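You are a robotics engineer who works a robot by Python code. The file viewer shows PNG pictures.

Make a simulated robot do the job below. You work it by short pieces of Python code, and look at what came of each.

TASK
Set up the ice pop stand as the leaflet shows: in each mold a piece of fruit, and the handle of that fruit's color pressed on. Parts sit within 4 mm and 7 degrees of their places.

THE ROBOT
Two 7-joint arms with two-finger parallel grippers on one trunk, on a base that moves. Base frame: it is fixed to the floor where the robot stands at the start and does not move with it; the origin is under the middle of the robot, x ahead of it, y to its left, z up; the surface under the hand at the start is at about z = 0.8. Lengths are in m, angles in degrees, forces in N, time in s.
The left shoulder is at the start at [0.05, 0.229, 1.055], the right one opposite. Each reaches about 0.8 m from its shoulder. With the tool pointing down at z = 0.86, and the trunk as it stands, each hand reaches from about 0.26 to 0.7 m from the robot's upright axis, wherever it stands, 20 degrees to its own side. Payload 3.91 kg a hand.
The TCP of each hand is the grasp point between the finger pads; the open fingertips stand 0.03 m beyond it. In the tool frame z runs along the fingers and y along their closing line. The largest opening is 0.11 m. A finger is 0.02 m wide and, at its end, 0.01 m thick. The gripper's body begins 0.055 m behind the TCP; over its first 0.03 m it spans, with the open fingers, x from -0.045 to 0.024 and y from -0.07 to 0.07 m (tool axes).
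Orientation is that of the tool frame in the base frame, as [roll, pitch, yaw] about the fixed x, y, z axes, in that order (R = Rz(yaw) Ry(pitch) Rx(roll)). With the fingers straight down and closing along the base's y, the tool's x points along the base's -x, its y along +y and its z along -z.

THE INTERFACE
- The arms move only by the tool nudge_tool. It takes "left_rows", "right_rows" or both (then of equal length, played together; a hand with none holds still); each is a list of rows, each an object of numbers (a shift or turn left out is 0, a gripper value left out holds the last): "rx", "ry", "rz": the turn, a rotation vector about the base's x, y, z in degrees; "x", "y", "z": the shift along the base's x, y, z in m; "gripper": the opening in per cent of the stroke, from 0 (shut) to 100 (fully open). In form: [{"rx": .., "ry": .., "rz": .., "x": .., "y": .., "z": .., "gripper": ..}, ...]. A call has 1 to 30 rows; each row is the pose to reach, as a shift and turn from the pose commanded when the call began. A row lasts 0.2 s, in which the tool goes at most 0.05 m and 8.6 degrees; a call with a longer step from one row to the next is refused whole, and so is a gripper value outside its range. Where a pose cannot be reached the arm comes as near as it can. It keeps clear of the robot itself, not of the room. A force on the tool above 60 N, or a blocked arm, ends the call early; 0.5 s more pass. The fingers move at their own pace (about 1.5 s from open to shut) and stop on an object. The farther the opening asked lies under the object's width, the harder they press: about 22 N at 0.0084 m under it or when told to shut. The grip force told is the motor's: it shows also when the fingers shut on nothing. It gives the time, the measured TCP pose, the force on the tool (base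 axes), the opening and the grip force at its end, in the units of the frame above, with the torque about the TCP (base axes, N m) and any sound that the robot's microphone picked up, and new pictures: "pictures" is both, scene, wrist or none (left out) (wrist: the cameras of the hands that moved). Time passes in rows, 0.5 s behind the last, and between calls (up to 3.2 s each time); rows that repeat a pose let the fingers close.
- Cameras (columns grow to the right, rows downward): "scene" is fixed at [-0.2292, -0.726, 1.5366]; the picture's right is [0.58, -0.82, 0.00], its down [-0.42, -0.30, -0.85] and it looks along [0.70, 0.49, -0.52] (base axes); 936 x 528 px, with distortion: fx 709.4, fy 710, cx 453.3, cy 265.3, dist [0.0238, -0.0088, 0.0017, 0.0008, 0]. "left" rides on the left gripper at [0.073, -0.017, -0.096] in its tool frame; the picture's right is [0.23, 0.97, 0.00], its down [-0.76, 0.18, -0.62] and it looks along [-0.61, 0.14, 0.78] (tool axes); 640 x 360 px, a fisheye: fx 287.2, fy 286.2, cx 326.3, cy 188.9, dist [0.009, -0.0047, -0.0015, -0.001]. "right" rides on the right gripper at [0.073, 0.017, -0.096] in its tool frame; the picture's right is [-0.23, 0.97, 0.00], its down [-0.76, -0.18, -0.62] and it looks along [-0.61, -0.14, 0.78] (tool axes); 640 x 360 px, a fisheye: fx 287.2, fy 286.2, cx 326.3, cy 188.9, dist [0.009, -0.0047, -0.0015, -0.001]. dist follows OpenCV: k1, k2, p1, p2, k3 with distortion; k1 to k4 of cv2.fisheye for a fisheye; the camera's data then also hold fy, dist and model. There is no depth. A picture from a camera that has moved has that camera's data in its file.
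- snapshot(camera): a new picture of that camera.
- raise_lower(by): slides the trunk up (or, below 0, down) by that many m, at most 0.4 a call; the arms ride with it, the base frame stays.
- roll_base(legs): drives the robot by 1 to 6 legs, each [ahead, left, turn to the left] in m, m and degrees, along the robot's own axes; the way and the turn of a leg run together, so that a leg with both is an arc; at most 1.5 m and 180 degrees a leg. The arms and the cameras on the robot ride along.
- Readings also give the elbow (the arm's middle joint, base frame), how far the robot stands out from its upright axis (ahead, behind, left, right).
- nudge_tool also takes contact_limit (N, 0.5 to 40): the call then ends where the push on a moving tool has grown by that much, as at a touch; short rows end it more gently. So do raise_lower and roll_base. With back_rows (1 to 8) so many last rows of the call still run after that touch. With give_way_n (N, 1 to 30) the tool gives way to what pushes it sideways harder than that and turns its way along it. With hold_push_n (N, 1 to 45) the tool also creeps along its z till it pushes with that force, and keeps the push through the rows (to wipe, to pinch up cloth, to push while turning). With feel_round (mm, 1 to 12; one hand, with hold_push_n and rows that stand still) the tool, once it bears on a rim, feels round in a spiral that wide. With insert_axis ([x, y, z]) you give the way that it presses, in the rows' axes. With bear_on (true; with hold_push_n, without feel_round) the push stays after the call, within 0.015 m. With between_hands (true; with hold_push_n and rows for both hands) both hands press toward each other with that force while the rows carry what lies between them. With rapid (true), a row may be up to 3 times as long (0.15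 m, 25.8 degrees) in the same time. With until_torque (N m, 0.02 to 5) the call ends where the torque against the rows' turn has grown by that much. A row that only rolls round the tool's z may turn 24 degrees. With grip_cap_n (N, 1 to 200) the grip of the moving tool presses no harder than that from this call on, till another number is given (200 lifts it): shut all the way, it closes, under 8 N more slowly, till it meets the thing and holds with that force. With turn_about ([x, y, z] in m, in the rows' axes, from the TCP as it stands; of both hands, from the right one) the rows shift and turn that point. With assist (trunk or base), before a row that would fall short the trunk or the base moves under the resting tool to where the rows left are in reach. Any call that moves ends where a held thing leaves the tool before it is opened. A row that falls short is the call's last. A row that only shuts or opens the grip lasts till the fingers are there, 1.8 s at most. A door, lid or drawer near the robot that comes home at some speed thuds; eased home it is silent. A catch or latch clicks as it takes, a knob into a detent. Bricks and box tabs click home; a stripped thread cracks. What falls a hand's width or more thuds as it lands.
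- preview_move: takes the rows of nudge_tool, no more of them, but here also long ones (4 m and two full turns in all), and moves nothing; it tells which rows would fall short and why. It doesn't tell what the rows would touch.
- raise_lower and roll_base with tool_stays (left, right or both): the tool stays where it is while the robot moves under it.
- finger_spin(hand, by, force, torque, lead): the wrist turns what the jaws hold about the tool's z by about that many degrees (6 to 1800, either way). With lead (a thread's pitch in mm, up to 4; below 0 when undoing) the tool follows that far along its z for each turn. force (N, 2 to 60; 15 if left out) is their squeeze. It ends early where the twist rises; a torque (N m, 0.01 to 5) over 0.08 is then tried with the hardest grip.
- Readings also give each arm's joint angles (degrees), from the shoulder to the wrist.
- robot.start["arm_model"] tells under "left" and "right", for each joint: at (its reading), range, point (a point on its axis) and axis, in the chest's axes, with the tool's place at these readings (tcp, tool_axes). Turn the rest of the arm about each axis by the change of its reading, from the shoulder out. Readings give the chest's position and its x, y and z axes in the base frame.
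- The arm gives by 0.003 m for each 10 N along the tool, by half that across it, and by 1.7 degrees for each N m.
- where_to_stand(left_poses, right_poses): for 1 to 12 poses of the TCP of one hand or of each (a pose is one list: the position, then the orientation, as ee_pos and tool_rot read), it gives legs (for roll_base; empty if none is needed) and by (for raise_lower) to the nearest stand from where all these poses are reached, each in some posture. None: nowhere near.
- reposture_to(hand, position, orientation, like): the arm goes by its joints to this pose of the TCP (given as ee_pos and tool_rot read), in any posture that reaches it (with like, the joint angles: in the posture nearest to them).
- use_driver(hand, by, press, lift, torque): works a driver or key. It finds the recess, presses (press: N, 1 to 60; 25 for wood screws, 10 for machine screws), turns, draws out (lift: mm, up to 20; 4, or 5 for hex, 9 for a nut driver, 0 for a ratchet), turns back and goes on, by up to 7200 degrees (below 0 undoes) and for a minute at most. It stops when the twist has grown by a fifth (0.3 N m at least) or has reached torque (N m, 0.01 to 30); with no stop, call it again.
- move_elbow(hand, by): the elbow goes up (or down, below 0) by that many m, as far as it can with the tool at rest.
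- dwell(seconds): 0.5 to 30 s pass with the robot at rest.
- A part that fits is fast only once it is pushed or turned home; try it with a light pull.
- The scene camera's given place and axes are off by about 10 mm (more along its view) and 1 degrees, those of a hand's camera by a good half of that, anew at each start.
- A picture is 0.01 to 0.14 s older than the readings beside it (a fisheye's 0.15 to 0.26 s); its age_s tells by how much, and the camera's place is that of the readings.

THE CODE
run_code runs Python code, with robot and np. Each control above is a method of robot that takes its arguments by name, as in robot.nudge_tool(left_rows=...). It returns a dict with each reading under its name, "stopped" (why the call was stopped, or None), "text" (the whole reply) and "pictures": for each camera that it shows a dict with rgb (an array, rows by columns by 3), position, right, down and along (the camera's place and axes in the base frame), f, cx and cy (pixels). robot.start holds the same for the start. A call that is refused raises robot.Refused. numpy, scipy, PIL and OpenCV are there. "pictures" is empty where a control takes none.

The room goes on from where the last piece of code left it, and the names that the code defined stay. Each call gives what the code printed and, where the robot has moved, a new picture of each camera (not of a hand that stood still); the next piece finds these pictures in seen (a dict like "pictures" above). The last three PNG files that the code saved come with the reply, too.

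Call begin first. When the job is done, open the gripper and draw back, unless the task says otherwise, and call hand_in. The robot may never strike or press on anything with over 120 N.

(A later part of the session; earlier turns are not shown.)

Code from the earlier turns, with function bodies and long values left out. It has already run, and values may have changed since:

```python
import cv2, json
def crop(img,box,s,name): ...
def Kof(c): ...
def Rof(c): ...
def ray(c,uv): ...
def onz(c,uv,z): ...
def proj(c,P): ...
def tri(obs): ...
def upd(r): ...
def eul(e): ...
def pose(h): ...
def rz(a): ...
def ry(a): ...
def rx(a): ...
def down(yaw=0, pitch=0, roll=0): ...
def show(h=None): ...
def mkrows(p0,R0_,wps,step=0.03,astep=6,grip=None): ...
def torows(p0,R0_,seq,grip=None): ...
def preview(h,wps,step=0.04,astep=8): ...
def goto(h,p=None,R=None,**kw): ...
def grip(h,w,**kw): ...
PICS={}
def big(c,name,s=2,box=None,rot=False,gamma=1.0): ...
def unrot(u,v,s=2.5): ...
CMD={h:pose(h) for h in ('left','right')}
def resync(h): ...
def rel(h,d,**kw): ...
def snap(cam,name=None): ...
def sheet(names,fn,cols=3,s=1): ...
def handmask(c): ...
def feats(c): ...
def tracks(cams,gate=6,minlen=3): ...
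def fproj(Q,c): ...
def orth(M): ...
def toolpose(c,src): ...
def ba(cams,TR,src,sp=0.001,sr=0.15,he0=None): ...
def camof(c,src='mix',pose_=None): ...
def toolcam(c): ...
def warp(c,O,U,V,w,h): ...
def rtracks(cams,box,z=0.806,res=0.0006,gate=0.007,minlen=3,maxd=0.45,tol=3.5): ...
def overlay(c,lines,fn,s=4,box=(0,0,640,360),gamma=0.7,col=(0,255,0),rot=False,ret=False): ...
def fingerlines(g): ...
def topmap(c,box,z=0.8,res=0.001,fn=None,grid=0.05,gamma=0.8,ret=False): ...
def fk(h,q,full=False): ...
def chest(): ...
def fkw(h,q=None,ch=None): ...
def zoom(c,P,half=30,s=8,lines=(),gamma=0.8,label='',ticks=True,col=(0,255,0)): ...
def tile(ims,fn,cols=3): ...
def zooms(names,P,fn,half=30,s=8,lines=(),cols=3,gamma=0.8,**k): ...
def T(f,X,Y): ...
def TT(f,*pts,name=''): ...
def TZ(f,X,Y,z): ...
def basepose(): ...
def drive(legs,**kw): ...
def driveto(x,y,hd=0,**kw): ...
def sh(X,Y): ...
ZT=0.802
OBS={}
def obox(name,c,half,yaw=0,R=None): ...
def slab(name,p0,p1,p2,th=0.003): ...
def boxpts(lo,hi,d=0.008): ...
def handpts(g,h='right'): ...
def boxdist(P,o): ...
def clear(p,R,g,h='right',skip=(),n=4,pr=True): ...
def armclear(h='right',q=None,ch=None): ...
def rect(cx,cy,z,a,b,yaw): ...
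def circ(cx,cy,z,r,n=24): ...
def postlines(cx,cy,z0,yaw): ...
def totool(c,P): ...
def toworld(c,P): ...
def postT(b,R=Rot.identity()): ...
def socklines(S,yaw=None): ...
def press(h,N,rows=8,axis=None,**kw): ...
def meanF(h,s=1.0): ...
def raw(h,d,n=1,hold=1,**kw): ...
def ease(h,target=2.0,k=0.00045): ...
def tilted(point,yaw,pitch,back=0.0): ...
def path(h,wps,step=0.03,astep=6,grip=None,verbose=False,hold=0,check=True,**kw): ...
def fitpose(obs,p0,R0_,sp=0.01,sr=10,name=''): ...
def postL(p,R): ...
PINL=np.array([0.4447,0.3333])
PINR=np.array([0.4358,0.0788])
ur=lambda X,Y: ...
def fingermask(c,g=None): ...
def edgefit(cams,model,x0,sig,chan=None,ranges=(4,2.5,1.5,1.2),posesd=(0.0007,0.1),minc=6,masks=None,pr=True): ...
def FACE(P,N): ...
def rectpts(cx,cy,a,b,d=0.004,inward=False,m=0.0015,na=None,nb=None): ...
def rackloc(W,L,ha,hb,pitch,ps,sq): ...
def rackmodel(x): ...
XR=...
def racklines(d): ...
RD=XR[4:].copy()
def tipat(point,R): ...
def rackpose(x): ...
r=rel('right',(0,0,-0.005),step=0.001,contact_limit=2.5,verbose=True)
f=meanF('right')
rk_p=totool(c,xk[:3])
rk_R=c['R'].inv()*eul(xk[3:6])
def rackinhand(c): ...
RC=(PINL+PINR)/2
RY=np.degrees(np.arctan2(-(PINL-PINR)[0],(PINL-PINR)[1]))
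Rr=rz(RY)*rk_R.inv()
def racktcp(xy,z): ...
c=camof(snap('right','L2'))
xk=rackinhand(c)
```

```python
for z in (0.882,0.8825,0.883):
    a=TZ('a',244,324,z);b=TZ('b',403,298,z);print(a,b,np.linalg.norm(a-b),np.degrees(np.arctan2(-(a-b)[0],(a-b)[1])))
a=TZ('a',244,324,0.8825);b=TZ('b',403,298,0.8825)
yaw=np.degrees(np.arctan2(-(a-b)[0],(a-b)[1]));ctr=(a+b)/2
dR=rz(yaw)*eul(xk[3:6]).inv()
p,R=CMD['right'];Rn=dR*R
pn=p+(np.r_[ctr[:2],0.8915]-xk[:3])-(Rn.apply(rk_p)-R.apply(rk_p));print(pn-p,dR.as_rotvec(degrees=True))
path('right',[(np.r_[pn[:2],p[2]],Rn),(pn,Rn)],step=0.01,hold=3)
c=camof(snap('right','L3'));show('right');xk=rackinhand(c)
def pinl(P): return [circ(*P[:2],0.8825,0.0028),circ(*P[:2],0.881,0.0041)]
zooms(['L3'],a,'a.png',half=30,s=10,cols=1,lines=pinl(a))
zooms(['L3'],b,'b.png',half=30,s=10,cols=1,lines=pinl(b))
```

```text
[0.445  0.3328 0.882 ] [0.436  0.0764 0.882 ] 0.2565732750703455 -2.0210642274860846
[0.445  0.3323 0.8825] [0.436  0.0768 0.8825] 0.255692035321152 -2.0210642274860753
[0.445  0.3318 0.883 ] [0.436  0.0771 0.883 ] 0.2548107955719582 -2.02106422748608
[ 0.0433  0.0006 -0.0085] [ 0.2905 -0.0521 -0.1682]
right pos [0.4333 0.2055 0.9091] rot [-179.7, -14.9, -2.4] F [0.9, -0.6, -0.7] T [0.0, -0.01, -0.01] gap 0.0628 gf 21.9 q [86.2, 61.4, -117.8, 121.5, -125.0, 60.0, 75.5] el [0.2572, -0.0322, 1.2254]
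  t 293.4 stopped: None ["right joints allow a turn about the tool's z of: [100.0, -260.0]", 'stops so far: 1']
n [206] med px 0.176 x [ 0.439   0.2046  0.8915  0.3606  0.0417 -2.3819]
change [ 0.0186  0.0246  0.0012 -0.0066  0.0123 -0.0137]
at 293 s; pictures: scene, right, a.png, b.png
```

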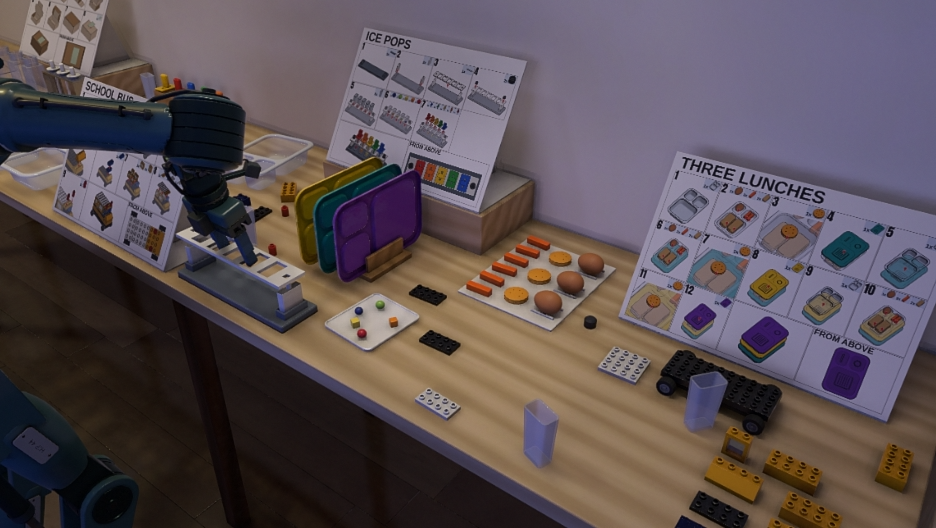

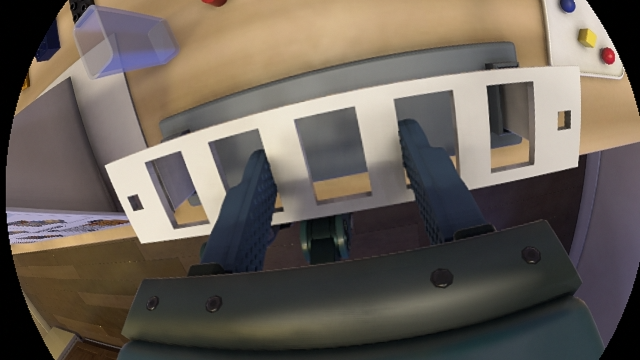

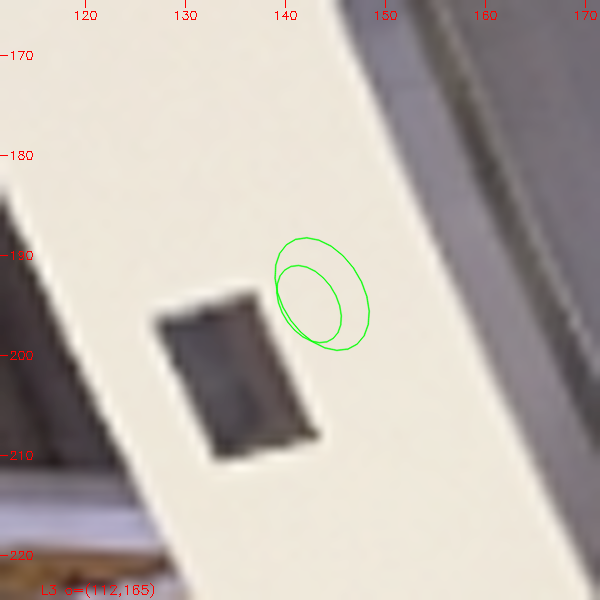

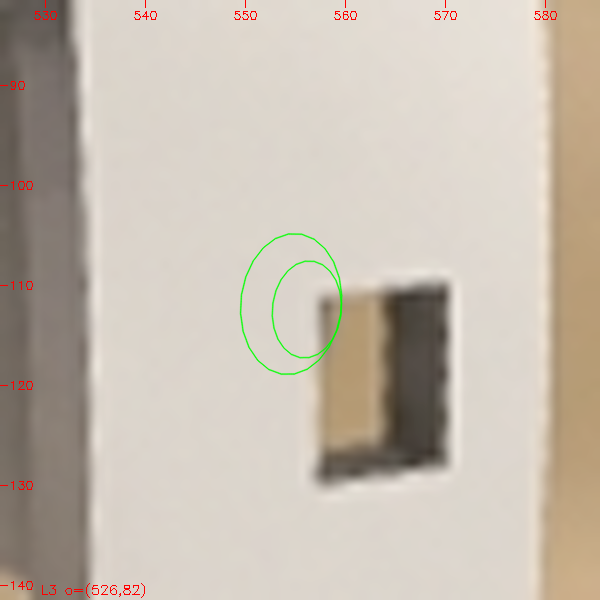

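```python
BD=[0.0855,0.2995]
def basemodel(x):
    P,N=rectpts(0,0,x[4],x[5],na=25,nb=60,m=0.005);R=rz(x[3]);return R.apply(P)+x[:3],R.apply(N)
BR=lambda im:im[...,2]-im[...,0]
xb=edgefit([camof(PICS[k]) for k in ('F1','F3','F4','F5','F6','J2','J3','J4')],basemodel,[0.4398,0.2055,0.812,-1.9,0.0855,0.2995],[.003,.003,.004,1,.003,.003],chan=BR,minc=5)
def rackmask(c,x):
    m=fingermask(c);L=[eul(x[3:6]).apply(l)+x[:3] for l in racklines(RD)];k=np.zeros_like(m)
    dens=lambda l:np.vstack([np.linspace(l[i],l[i+1],12) for i in range(len(l)-1)])
    cv2.fillPoly(k,[proj(c,dens(L[0])).round().astype(np.int32)],255)
    k=cv2.dilate(k,np.ones((9,9),np.uint8));m[k>0]=0;return m
res={}
for k in ('L2','L3'):
    c=camof(PICS[k]);x=rackinhand(c)
    res[k]=(x,edgefit([c],basemodel,xb,[.003,.003,.0003,1,1e-5,1e-5],chan=BR,minc=5,masks=[rackmask(c,x)],posesd=(1e-6,0.05)))
    print(k,res[k][1][:4]-xb[:4])
c=camof(PICS['L3']);x=res['L3'][1]
overlay(c,[rect(*x[:3],x[4],x[5],x[3])],'a.png',3,(120,20,600,230))
```

```text
n [136, 132, 119, 114, 126, 119, 121, 117] med px 0.093 x [ 0.4383  0.2063  0.8139 -1.8857  0.0851  0.2941]
n [206] med px 0.179 x [ 0.3971  0.2038  0.9    -0.2921  0.0423 -1.853 ]
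change [ 0.016   0.0243  0.0103 -0.0083  0.0344 -0.0175]
n [44] med px 0.095 x [ 0.4393  0.2048  0.8139 -1.9562  0.0851  0.2941]
L2 [ 0.0011 -0.0015  0.     -0.0705]
n [206] med px 0.176 x [ 0.439   0.2046  0.8915  0.3606  0.0417 -2.3819]
change [ 0.0186  0.0246  0.0012 -0.0066  0.0123 -0.0137]
n [68] med px 0.096 x [ 0.4397  0.2055  0.8137 -1.9487  0.0851  0.2941]
L3 [ 0.0014 -0.0007 -0.0002 -0.063 ]
at 293 s; pictures: a.png
```

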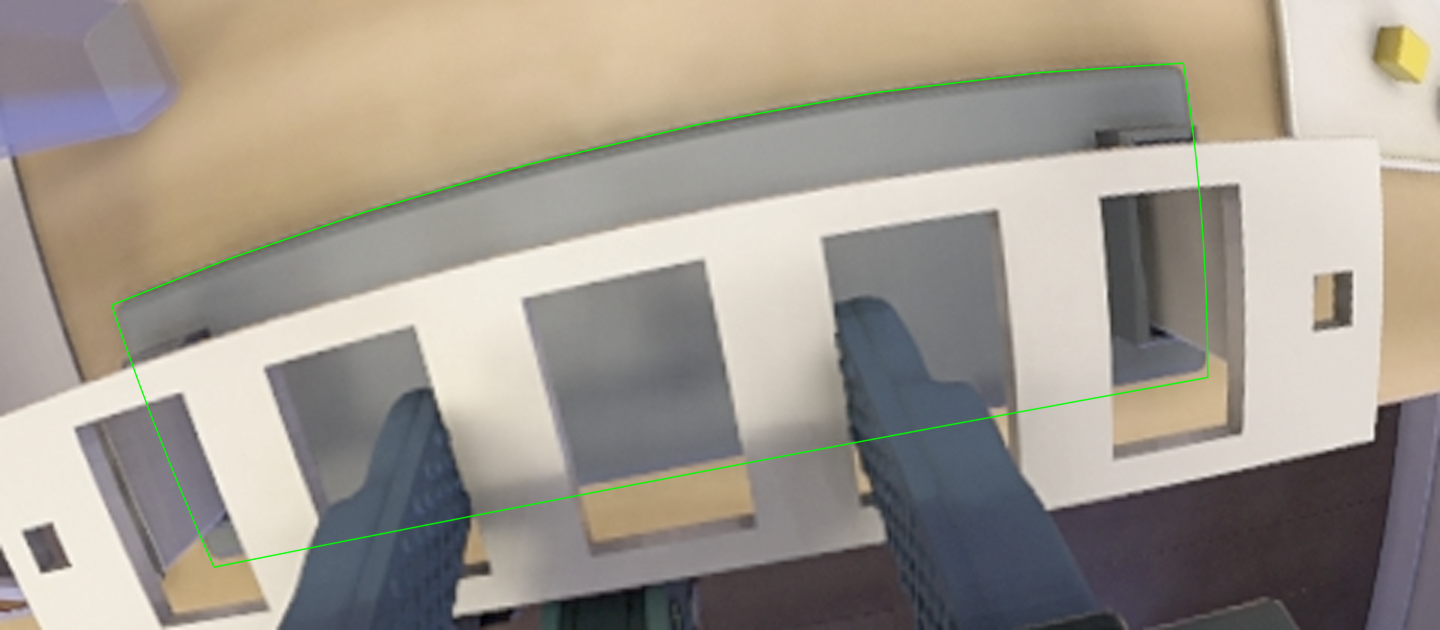

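```python
b2=res['L2'][1];pin_rel=ctr[:2]-b2[:2];yaw_rel=yaw-b2[3]
def rackerr(name):
    c=camof(snap('right',name))
    x0=np.r_[toworld(c,rk_p),(c['R']*rk_R).as_euler('xyz',degrees=True)]
    x=edgefit([c],rackpose,x0,[.002,.002,.002,2,3,1],posesd=(1e-6,1e-4),pr=False)
    b=edgefit([c],basemodel,xb,[.003,.003,.0003,1,1e-5,1e-5],chan=BR,minc=5,masks=[rackmask(c,x)],posesd=(1e-6,0.05),pr=False)
    e=np.r_[b[:2]+pin_rel-x[:2],b[3]+yaw_rel-x[5]]
    print(name,'need mm',(e[:2]*1000).round(2),'yaw',round(e[2],2),'z',round(x[2],4),'roll,pitch',x[3:5].round(2),'slip',((x-x0)*[1000,1000,1000,1,1,1]).round(2))
    return e,x
e,x=rackerr('L4')
for i in range(3):
    if np.abs(e[:2]).max()<0.0005 and abs(e[2])<0.12: break
    p,R=CMD['right'];Rn=rz(e[2]*0.75)*rx(-x[3]*0.5)*R
    goto('right',p+np.r_[e[:2]*0.85,0],Rn,hold=3)
    e,x=rackerr('L4')
```

```text
L4 need mm [1.85 0.65] yaw 0.37 z 0.8915 roll,pitch [0.37 0.03] slip [ 0.02  0.02  0.01 -0.   -0.   -0.02]
L4 need mm [-0.35  0.39] yaw -0.14 z 0.8923 roll,pitch [ 0.34 -0.01] slip [ 0.01  0.02  0.01 -0.    0.01 -0.02]
L4 need mm [ 0.46 -0.31] yaw -0.16 z 0.8918 roll,pitch [ 0.04 -0.27] slip [ 0.01  0.02  0.01 -0.    0.03 -0.02]
L4 need mm [ 0.3 -0.2] yaw -0.15 z 0.8919 roll,pitch [ 0.04 -0.28] slip [ 0.02  0.02  0.01 -0.    0.03 -0.02]
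at 296 s; pictures: scene
```

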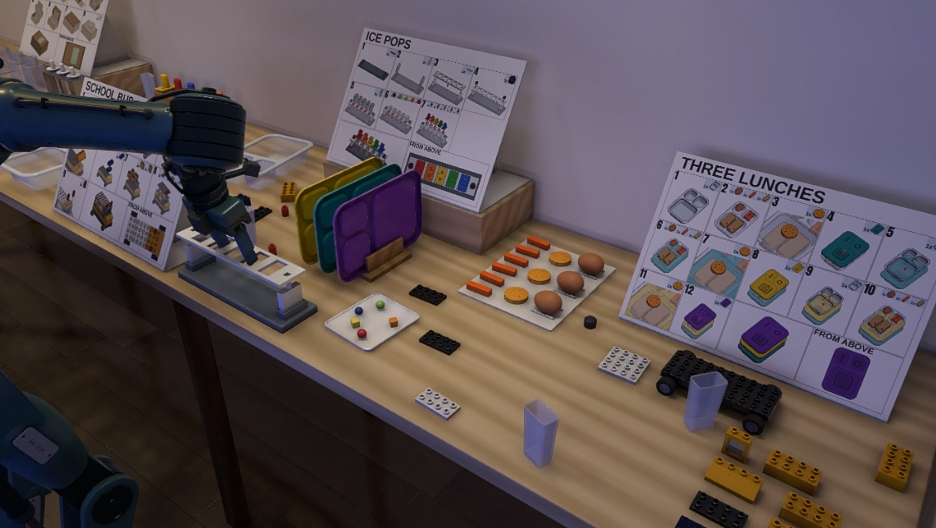

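```python
r=rel('right',(0,0,-0.009),step=0.001,contact_limit=3,hold=2,verbose=True)
e,x=rackerr('L5')
zooms(['L5'],a,'a.png',half=30,s=10,cols=1)
zooms(['L5'],b,'b.png',half=30,s=10,cols=1)
```

```text
right pos [0.4354 0.206  0.9006] rot [180.0, -15.2, -1.8] F [-0.7, -0.8, 0.2] T [-0.01, 0.04, 0.01] gap 0.0628 gf 21.5 q [84.9, 60.4, -117.8, 120.4, -126.4, 59.4, 75.9] el [0.2616, -0.0291, 1.222]
  t 298.5 stopped: None ["right joints allow a turn about the tool's z of: [100.0, -260.0]", 'stops so far: 1']
  err mm [-1.4  2.1 -1. ] deg 0.38
L5 need mm [-0.28  0.2 ] yaw -0.13 z 0.8829 roll,pitch [ 0.   -0.32] slip [ 0.    0.02  0.    0.   -0.   -0.01]
at 299 s; pictures: scene, right, a.png, b.png
```

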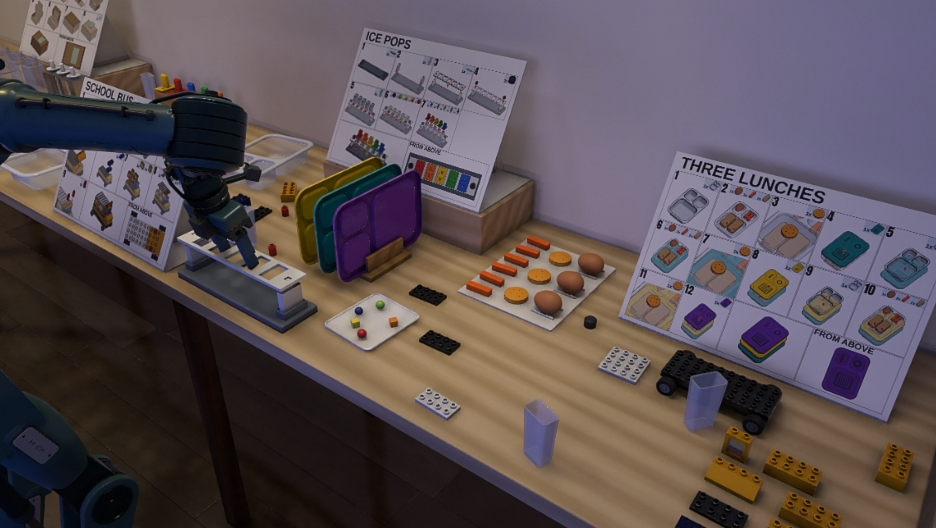

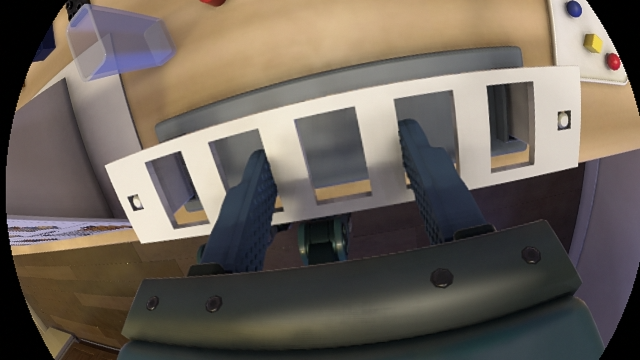

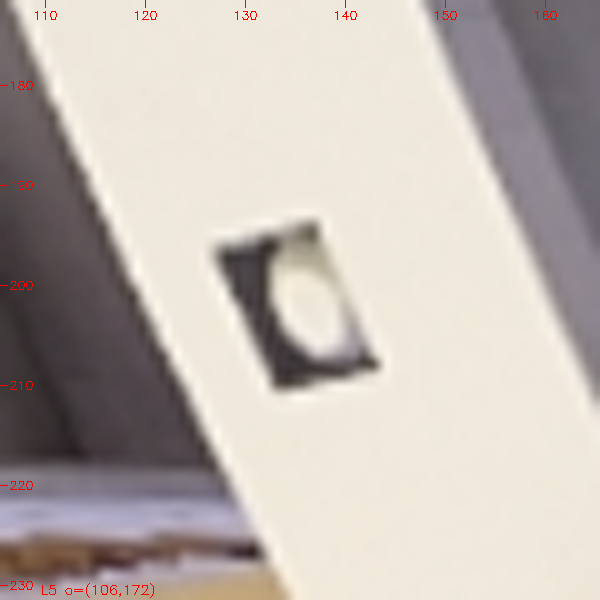

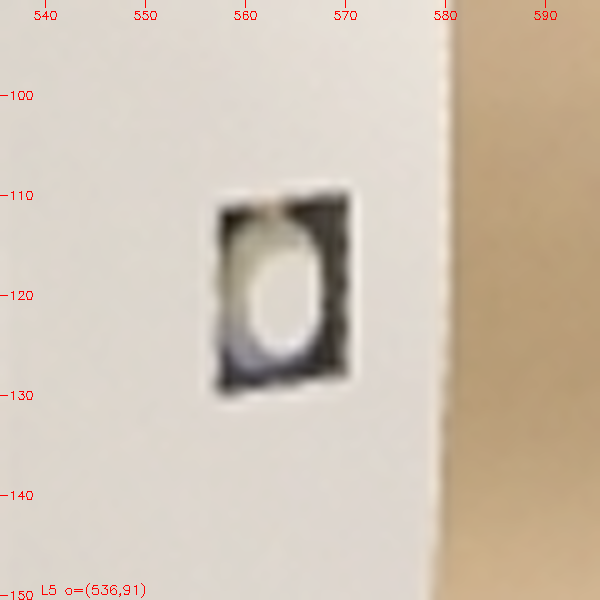

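```python
r=rel('right',(0,0,-0.014),step=0.0015,contact_limit=5,hold=2,verbose=True)
meanF('right')
e,x=rackerr('L6')
```

```text
right pos [0.4338 0.2057 0.8886] rot [-180.0, -15.1, -1.8] F [0.2, 0.5, 1.2] T [0.02, -0.01, 0.0] gap 0.0628 gf 22.2 q [85.4, 59.2, -120.1, 119.3, -127.1, 57.6, 77.0] el [0.2643, -0.0251, 1.218]
  t 301.2 stopped: stopped in row 11 (right hand): the force on the tool changed by as much as was asked; the commanded pose now lies on the row's line, as far along as the tool got ["right joints allow a turn about the tool's z of: [100.0, -260.0]", 'stops so far: 1', "stopped in row 11 (right hand): the force on the tool changed by as much as was asked; the commanded pose now lies on the row's line, as far along as the tool got"]
  err mm [ 0.2  2.4 -3. ] deg 0.33
meanF [-0.1  -0.27  0.33] pos [0.4338, 0.2058, 0.8886]
L6 need mm [0.1  0.43] yaw -0.13 z 0.8711 roll,pitch [0.  0.2] slip [-0.02  0.01  0.04  0.02  0.34 -0.02]
at 302 s; pictures: scene, right
```

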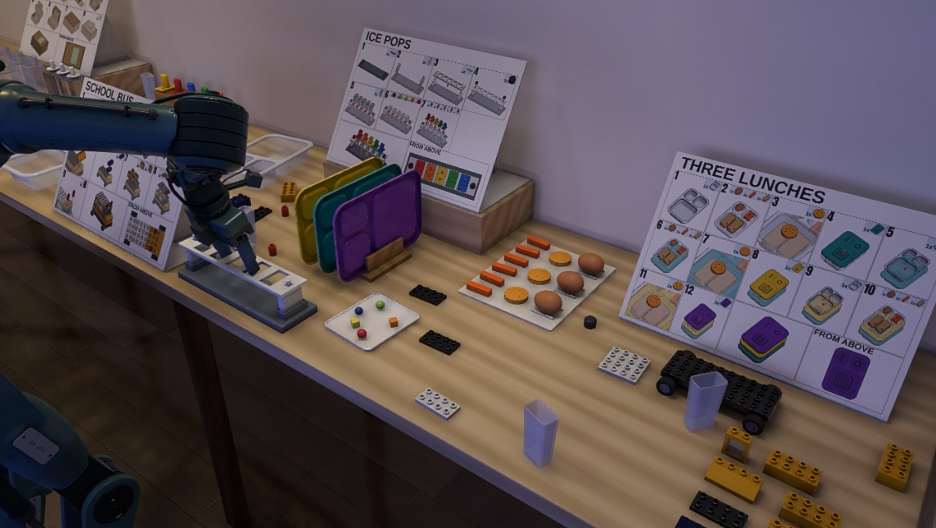

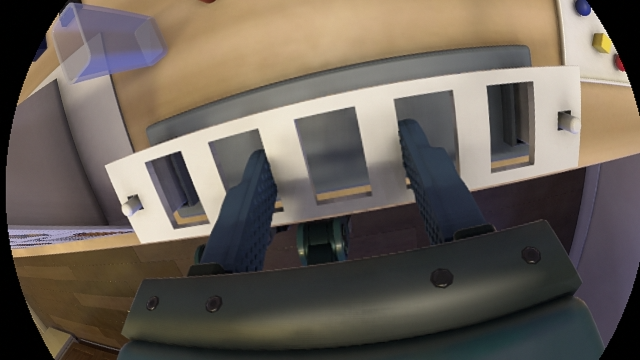

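```python
grip('right',0.072)
rel('right',(0,0,0.03),step=0.008)
goto('right',(0.42,0.206,0.97),down(-182,-15),grip=100,hold=2);snap('right','M0')
goto('right',(0.41,0.27,0.96),down(-182,-15),hold=2);snap('right','M1')
goto('right',(0.41,0.12,0.96),down(-182,-15),hold=2);snap('right','M2')
XK=edgefit([camof(PICS[k]) for k in ('M0','M1','M2')],rackpose,np.r_[RC,0.8715,0,0,RY],[.003,.003,.003,1,1,1]);print(edgefit.dz.round(1))
obox('rack',(*XK[:2],0.868),(0.03,0.141,0.003),XK[5])
zooms(['G3','G4','D4'],(0.7728,0.1999,0.808),'a.png',half=25,s=10)
zooms(['C16','C20','C11','B0','C8','E2'],(0.715,-0.355,0.808),'b.png',half=20,s=12)
```

```text
right pos [0.4338 0.2058 0.8886] rot [-180.0, -15.0, -1.8] F [-0.4, -0.2, -0.3] T [-0.01, 0.02, -0.01] gap 0.0719 gf 0.1 q [85.4, 59.2, -120.1, 119.3, -127.1, 57.6, 77.0] el [0.2643, -0.0251, 1.218]
  t 302.9 stopped: None ["right joints allow a turn about the tool's z of: [100.0, -260.0]", 'stops so far: 1']
n [227, 244, 237] med px 0.099 x [ 0.4411  0.2059  0.8714 -0.0077 -0.1549 -1.8899]
[[ 0.1 -0.3 -0.2 -0.   0.  -0.2]
 [-0.4  0.5  0.1  0.3  0.   0.3]
 [ 0.4 -0.2  0.1 -0.3 -0.1 -0.2]]
at 308 s; pictures: scene, right, a.png, b.png
```

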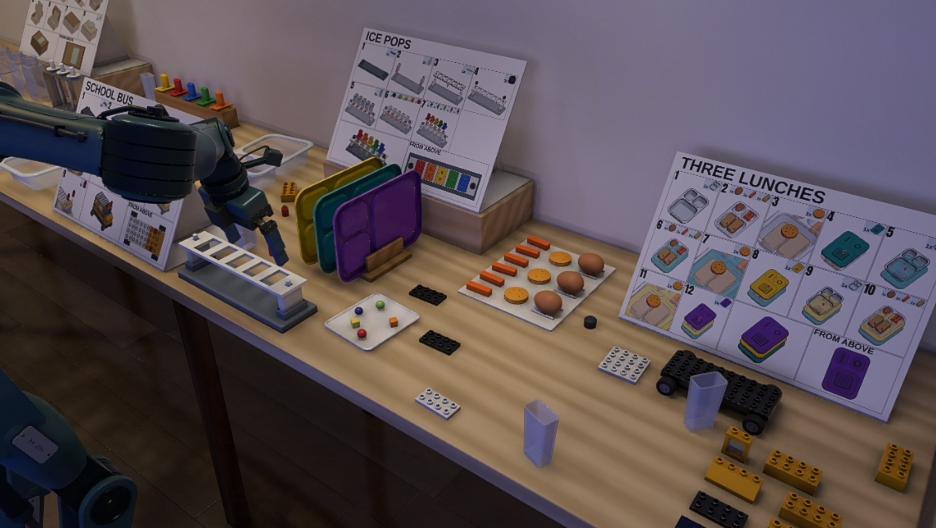

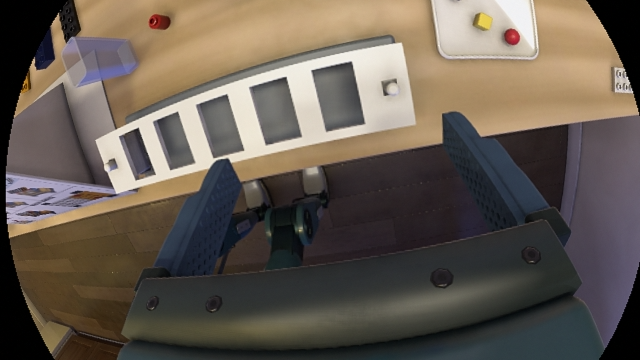

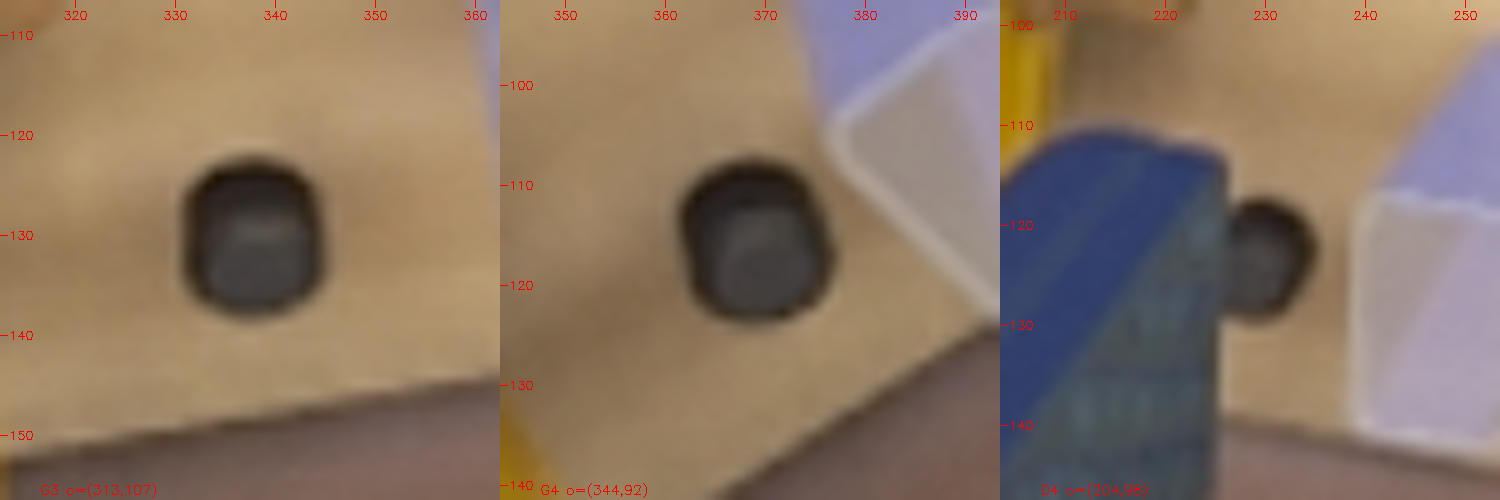

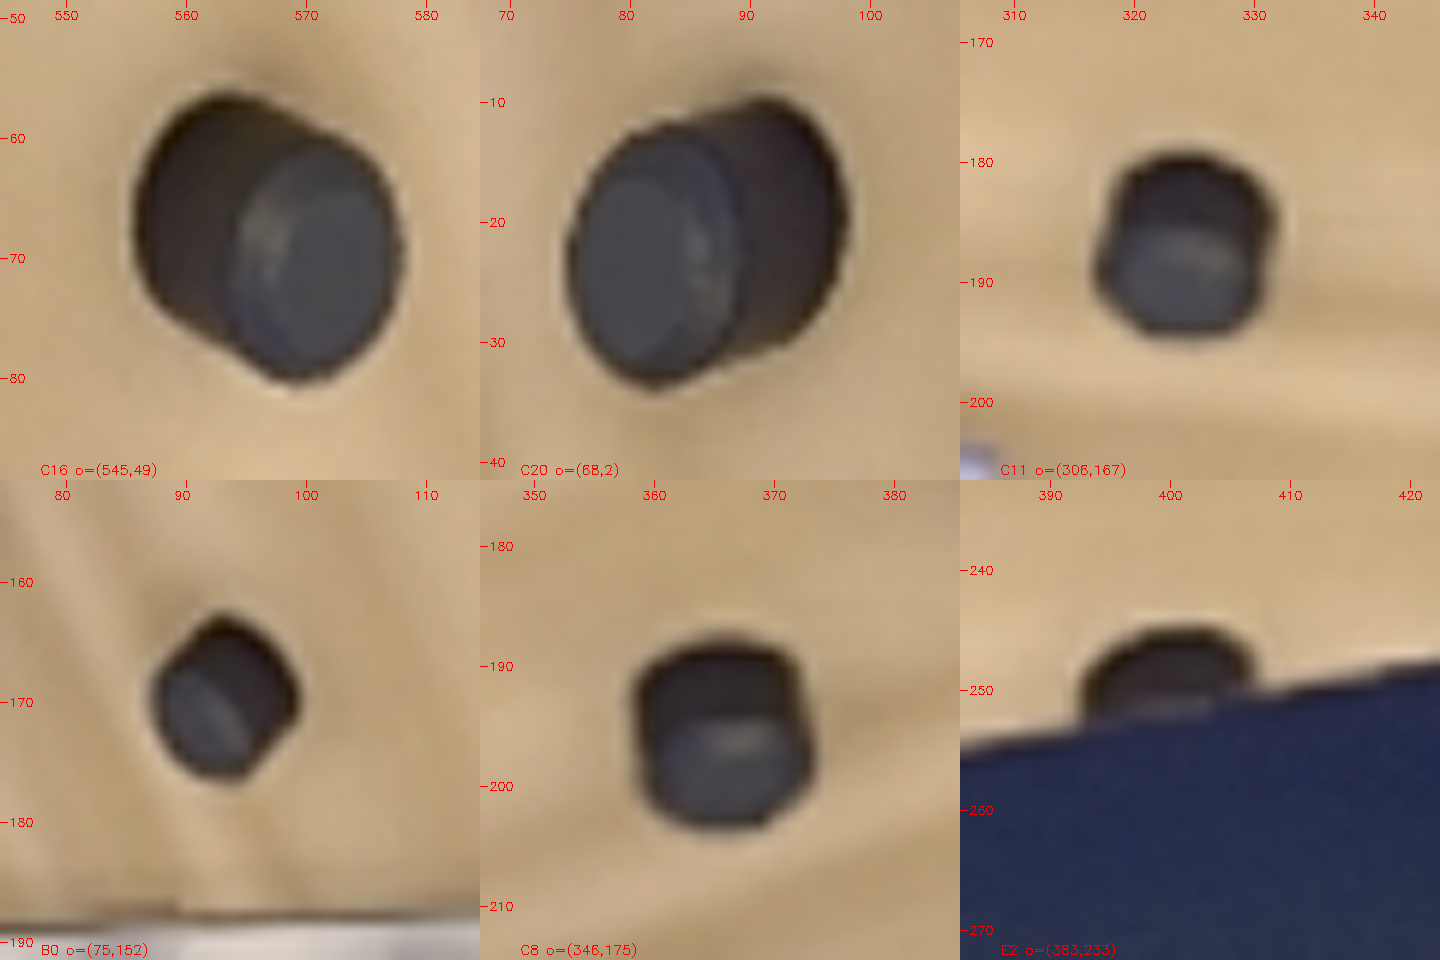

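```python
capA=TT('b',(333,265),(632,264),(1184,293),(197,729),(725,784),name='capA top')
capB=TT('a',(254,266),(765,266),name='capB top')
def moldlines(cx,cy,z0,yaw):
    a=rect(cx,cy,z0,0.034,0.021,yaw);b=rect(cx,cy,z0+0.083,0.045,0.0275,yaw)
    return [a,b]+[[a[i],b[i]] for i in range(4)]
zooms(['G2','G3','G4'],(0.742,0.253,0.85),'a.png',half=40,s=7)
zooms(['F0','J4','L5','I6','M0','M1'],(0.548,0.33,0.85),'b.png',half=70,s=4)
```

```text
capA top [ 0.7189 -0.3575  0.8135] maxerr px 1.7
capB top [0.7744 0.1995 0.8094] maxerr px 0.2
at 308 s; pictures: a.png, b.png
```

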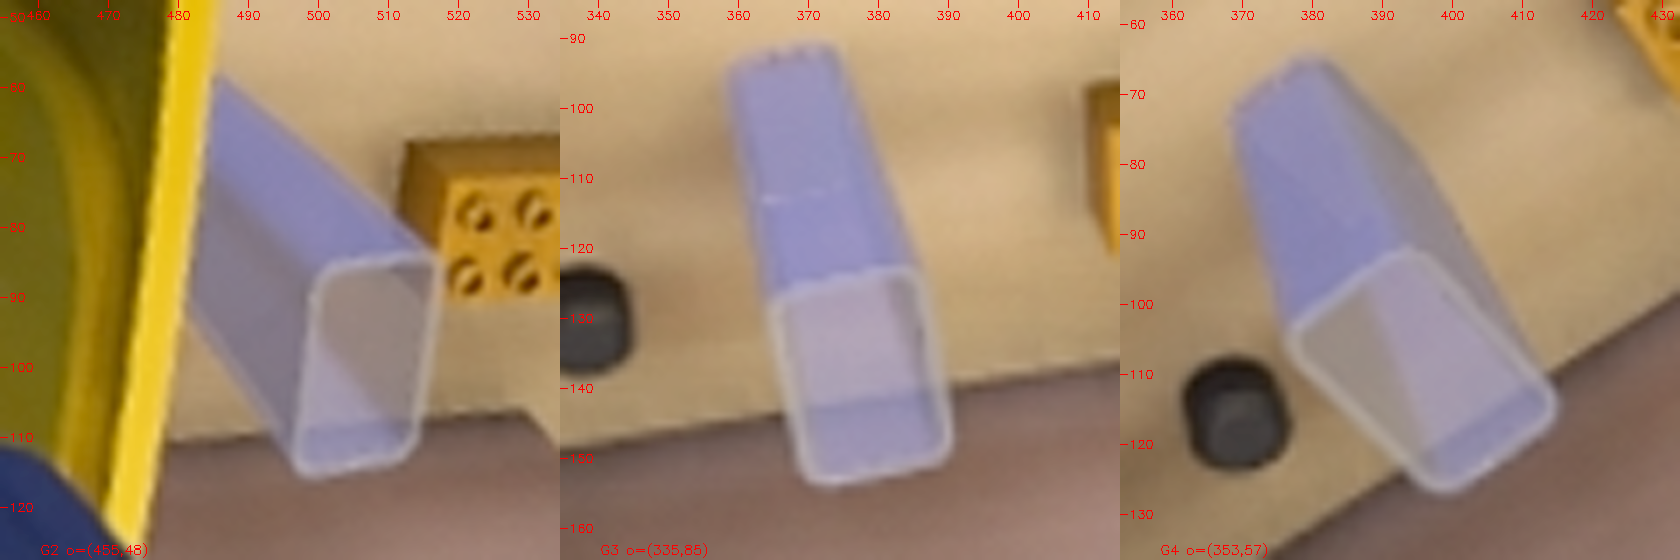

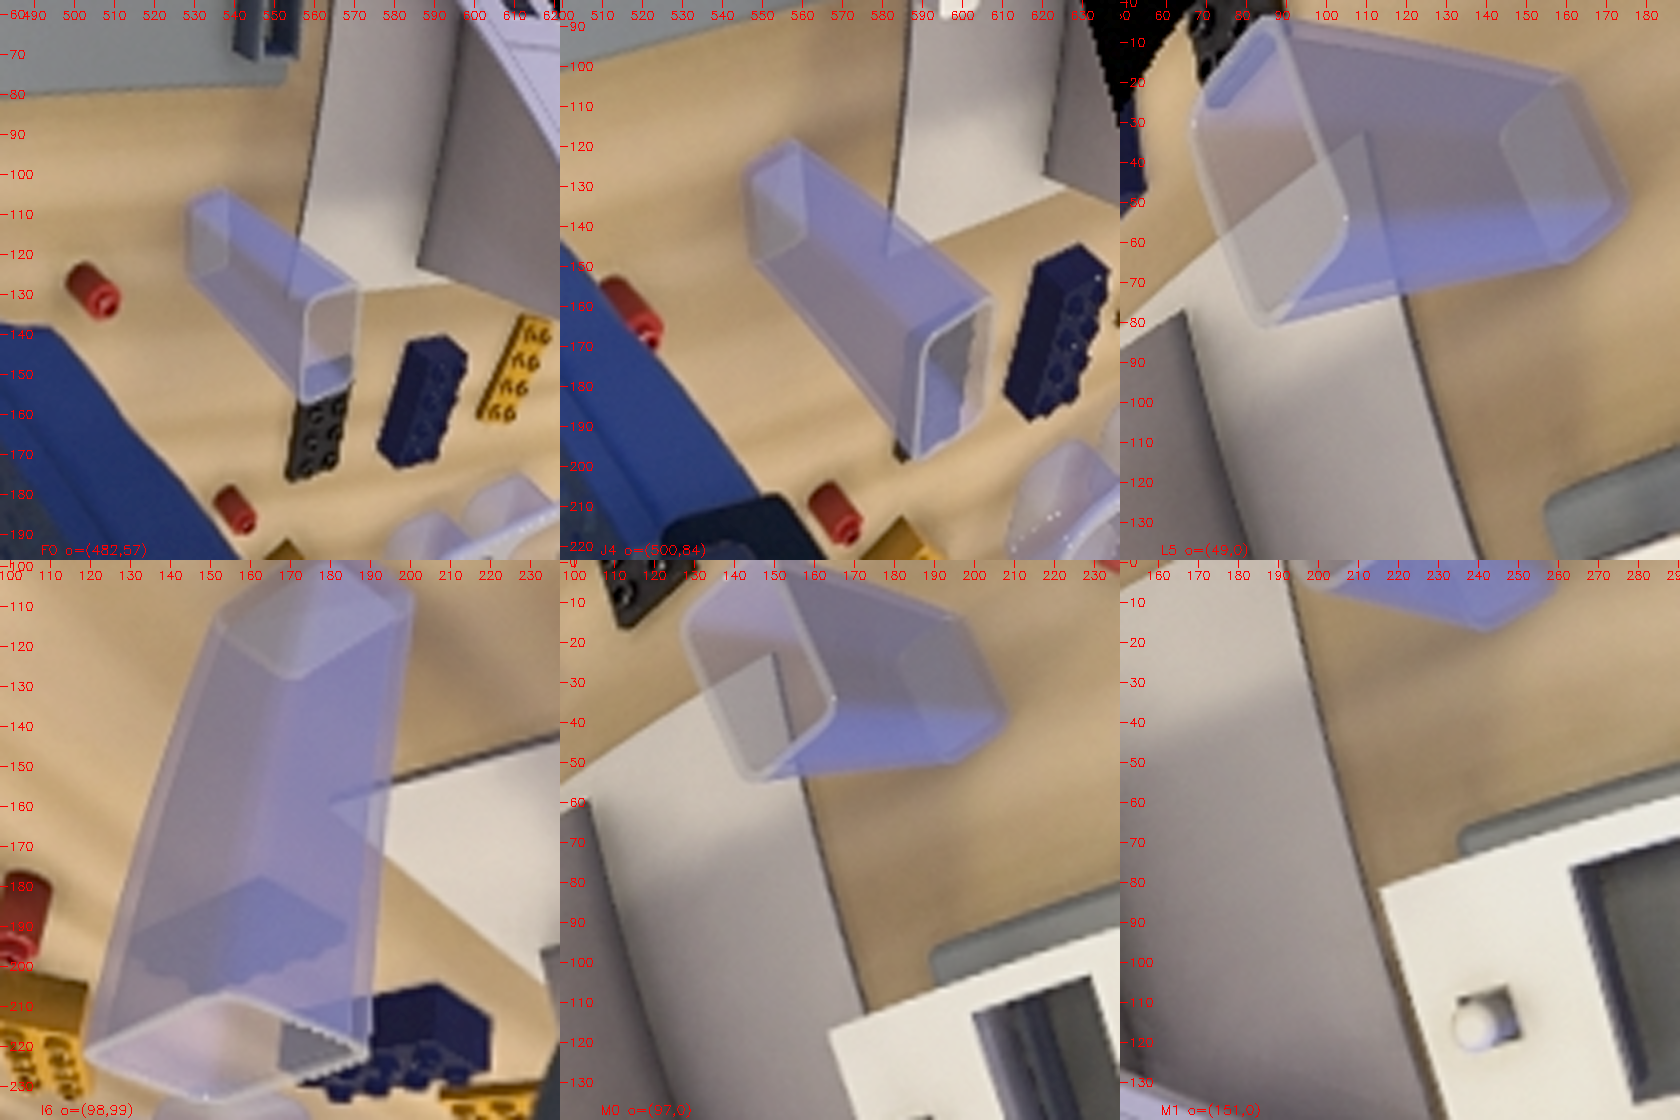

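```python
def rimfit(f,groups,z=0.885,name=''):
    # groups: list of 4 corner clicks (in order round the rim) per view
    out=[]
    for g in groups:
        P=np.array([TZ(f,*p,z) for p in g]);e=np.roll(P,-1,0)-P;l=np.linalg.norm(e,axis=1)
        k=0 if l[0]+l[2]>l[1]+l[3] else 1;d=e[k]-e[k+2];yaw=(np.degrees(np.arctan2(d[1],d[0]))+90)%180-90
        print(name,P.mean(0),round(yaw,1),(l*1000).round(1));out.append(np.r_[P.mean(0)[:2],yaw])
    return np.mean(out,0)
MO={}
MO['M4']=rimfit('a',[[(312,265),(443,248),(416,458),(290,484)],[(766,294),(916,258),(957,463),(805,492)],[(1280,338),(1408,240),(1564,408),(1441,500)]],name='M4')
MO['M3']=rimfit('b',[[(303,296),(362,279),(353,387),(299,406)],[(924,328),(996,293),(985,420),(911,466)],[(1184,104),(1274,6),(1356,226),(1262,337)],[(78,1055),(222,986),(376,1052),(215,1106)]],name='M3')
MO['M1']=np.array([0.4022,-0.4305,68.0])
for k in ('M3','M4'): obox(k,(*MO[k][:2],0.8435),(0.0225,0.014,0.0415),MO[k][2])
del OBS['lids']
slab('lidY',(0.553,0.1645,0.805),(0.772,0.1565,0.805),(0.553,0.1645,0.976),0.006)
slab('lidP',(0.549,0.0675,0.805),(0.770,0.0555,0.805),(0.549,0.0675,0.976),0.006)
obox('lids',(0.661,0.111,0.888),(0.11,0.045,0.088),-2.5)
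obox('lidrack',(0.672,0.115,0.82),(0.062,0.072,0.022),-2.5)
obox('box',(0.922,0.140,0.846),(0.11,0.22,0.045),-2.2)
slab('popleaf',(0.803,-0.07,0.892),(0.8195,0.355,0.892),(0.955,-0.076,1.16),0.003)
def search(tip,g,yaws,pitches,skip,top=6):
    res=[]
    for yw in yaws:
        for pt in pitches:
            R=down(yw,pt);res.append((clear(tipat(tip,R),R,g,skip=skip,pr=False),yw,pt))
    res.sort(key=lambda t:-t[0][0]);print(res[:top])
CB=np.array([0.7725,0.1998]);CA=np.array([0.7189,-0.3575])
search(np.r_[CB,0.808],0.032,range(-180,180,10),range(-45,46,5),['table'])
search(np.r_[CB,0.808],0.032,range(-180,180,10),range(-45,46,5),['table','M4'])
```

```text
M4 [0.7379 0.2507 0.885 ] 3.3 [27.3 45.4 27.8 46.5]
M4 [0.7363 0.2519 0.885 ] 2.1 [25.5 47.1 28.  45.7]
M4 [0.7369 0.252  0.885 ] 1.7 [25.8 43.8 26.6 44.6]
M3 [0.5524 0.328  0.885 ] 11.9 [28.5 46.3 27.2 47. ]
M3 [0.5518 0.3282 0.885 ] 10.5 [26.  45.  27.9 47.9]
M3 [0.5522 0.327  0.885 ] 10.1 [25.9 43.7 27.1 46.9]
M3 [0.5543 0.3299 0.885 ] 11.3 [44.5 27.3 44.5 27.3]
[((-3, 'camera', 'popleaf'), -140, 10), ((-3, 'camera', 'popleaf'), -130, 10), ((-3, 'camera', 'popleaf'), -120, 5), ((-3, 'camera', 'popleaf'), -120, 10), ((-3, 'camera', 'popleaf'), -110, 5), ((-3, 'camera', 'popleaf'), -110, 10)]
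[((8, 'finger', 'lidrack'), 120, -45), ((7, 'housing', 'popleaf'), -60, 45), ((5, 'finger', 'lidrack'), -50, 35), ((5, 'finger', 'lidrack'), -50, 40), ((5, 'finger', 'lidrack'), -50, 45), ((5, 'finger', 'lidrack'), 130, -45)]
at 308 s; pictures: none, as the robot has not moved
```

```python
print('leg',onz(camof(PICS['B1']),ur(957,738),0),onz(camof(PICS['B1']),ur(978,738),0))
obox('lidrack',(0.670,0.115,0.806),(0.063,0.070,0.005),-2.5);obox('lidrack2',(0.670,0.115,0.825),(0.055,0.062,0.022),-2.5)
goto('right',(0.43,0.24,1.08),down(-182,-15))
driveto(0.14,0.45,0)
m=MO['M4'];Rm=down(m[2]-180,-10);pm=tipat(np.r_[m[:2],0.866],Rm)
clear(pm,Rm,0.045,skip=['M4'])
path('right',[((0.66,0.255,1.08),Rm),(pm+[-0.02,0,0.07],Rm)],grip=48/1.1,hold=2)
c=camof(snap('right','N0'));show('right');armclear()
zooms(['N0'],np.r_[m[:2],0.86],'a.png',half=(110,80),s=6,cols=1,lines=moldlines(*m[:2],ZT,m[2]))
```

```text
leg [0.4288 0.3919 0.    ] [0.4693 0.3858 0.    ]
base [0.128  0.4511 0.9   ] out [0.458, 0.295, 0.69, 0.553] chest [0.124, 0.4525, 1.2519] stopped stopped in leg 1: the robot was blocked (the scanner: something stands in the base's way); the commanded pose is now the measured one ['stops so far: 2', "stopped in leg 1: the robot was blocked (the scanner: something stands in the base's way); the commanded pose is now the measured one"]
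clear mm [(21, 'palm', 'lidY'), (25, 'housing', 'lidY'), (31, 'palm', 'lids'), (35, 'housing', 'lids')]
right pos [0.7108 0.25   0.9652] rot [-179.8, -10.2, 2.2] F [-0.2, 0.3, -0.9] T [0.02, -0.03, 0.03] gap 0.0485 gf 0.1 q [86.9, 33.8, -104.1, 74.3, -95.1, 66.3, 41.7] el [0.4503, 0.0677, 1.2336]
  t 317.0 stopped: None ["right joints allow a turn about the tool's z of: [130.0, -210.0]", 'stops so far: 2']
arm clear right [(140, 'fore', 'lidY'), (144, 'fore', 'lids'), (145, 'fore', 'bus')]
at 317 s; pictures: scene, right, left, a.png
```

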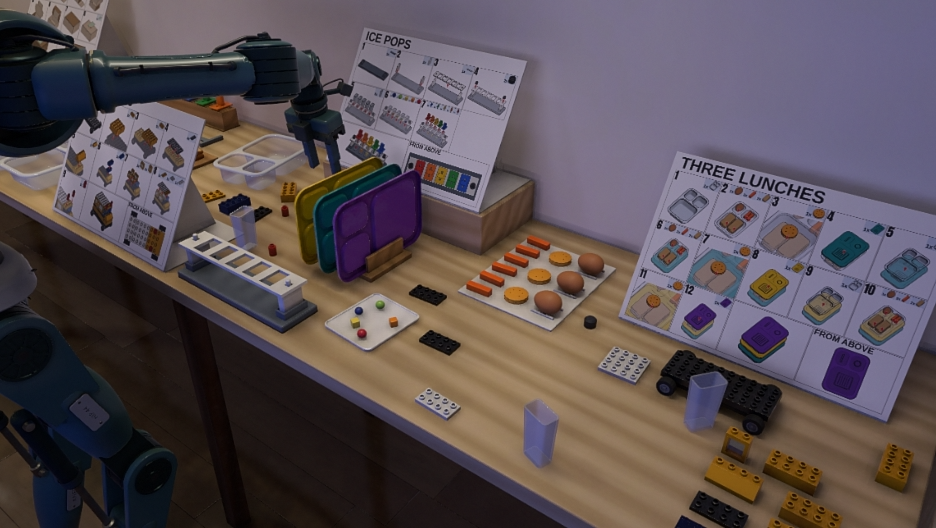

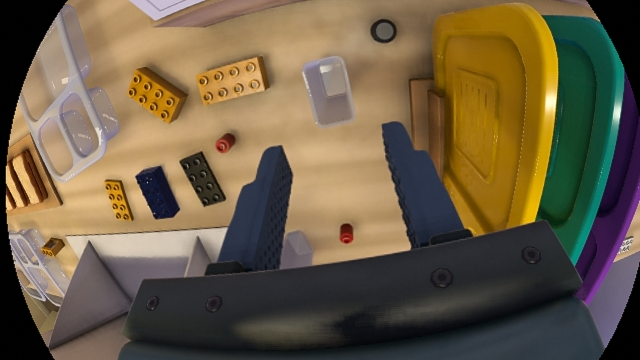

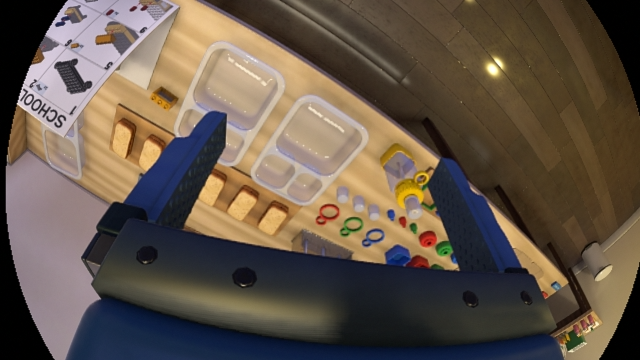

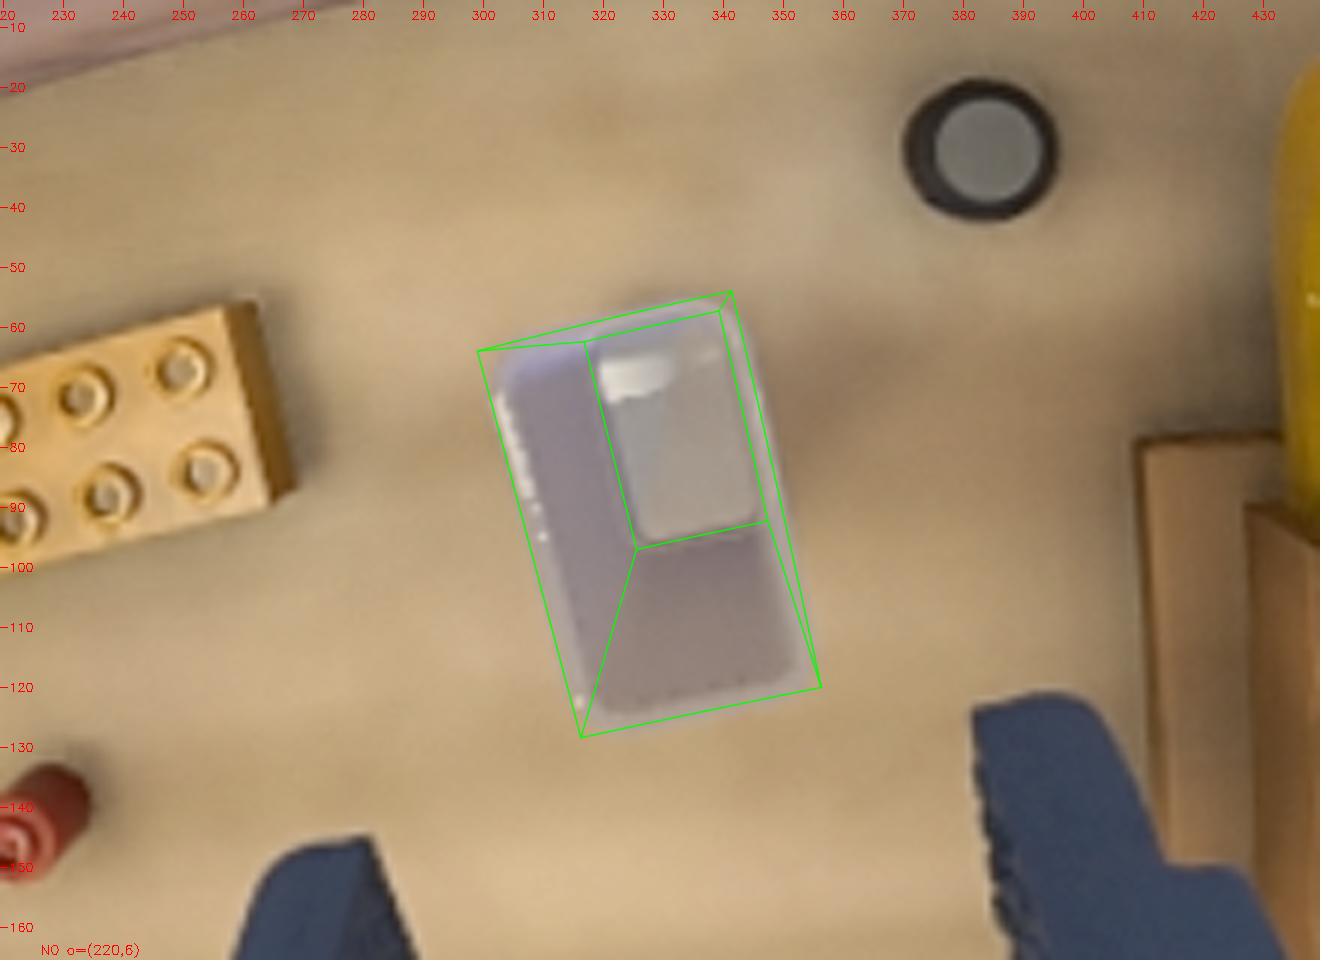

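```python
print('capB',TZ('a',988,149,0.8155))
topmap(c,(0.66,0.86,0.10,0.40),z=0.803,res=0.00025,fn='b.png',grid=0.02)
off=c['P']-CMD['right'][0];print(off)
def fin(h='right'): return np.array([0,0.0007,0])
pm2=tipat(np.r_[m[:2],0.866],Rm)-Rm.apply(fin())-off*0.7
goto('right',pm2+[0,0,0.035],Rm)
r=goto('right',pm2,Rm,step=0.006,contact_limit=3,hold=1)
if not r['stopped']:
    grip('right',0.0,grip_cap_n=12);upd(robot.dwell(seconds=0.5));show('right')
    c=camof(snap('right','N1'));mold_p=totool(c,np.r_[m[:2],ZT]);mold_R=c['R'].inv()*rz(m[2]);gz=CMD['right'][0][2]
    rel('right',(0,0,0.03),step=0.008,hold=1)
    c=camof(snap('right','N2'))
    zooms(['N2'],(330,150),'a.png',half=(70,80),s=6,cols=1,lines=[toworld(c,mold_R.apply(l)+mold_p) for l in moldlines(0,0,0,0)])
```

```text
capB [0.7727 0.1994 0.8155]
[-0.0009 -0.0009 -0.0006]
right pos [0.7323 0.2534 0.896 ] rot [179.9, -9.8, 2.3] F [0.4, -0.4, -0.2] T [0.05, 0.01, -0.02] gap 0.0269 gf 10.5 q [78.8, 26.3, -104.1, 59.5, -95.3, 60.5, 35.5] el [0.4607, 0.1101, 1.1935]
  t 321.4 stopped: None ["right joints allow a turn about the tool's z of: [130.0, -200.0]", 'stops so far: 2']
right pos [0.7323 0.2534 0.896 ] rot [179.9, -9.8, 2.3] F [0.1, 0.2, -0.7] T [0.01, -0.02, 0.01] gap 0.0269 gf 10.3 q [78.8, 26.3, -104.1, 59.5, -95.3, 60.5, 35.5] el [0.4607, 0.1101, 1.1935]
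  t 321.9 stopped: None ['stops so far: 2']
at 323 s; pictures: scene, right, b.png, a.png
```

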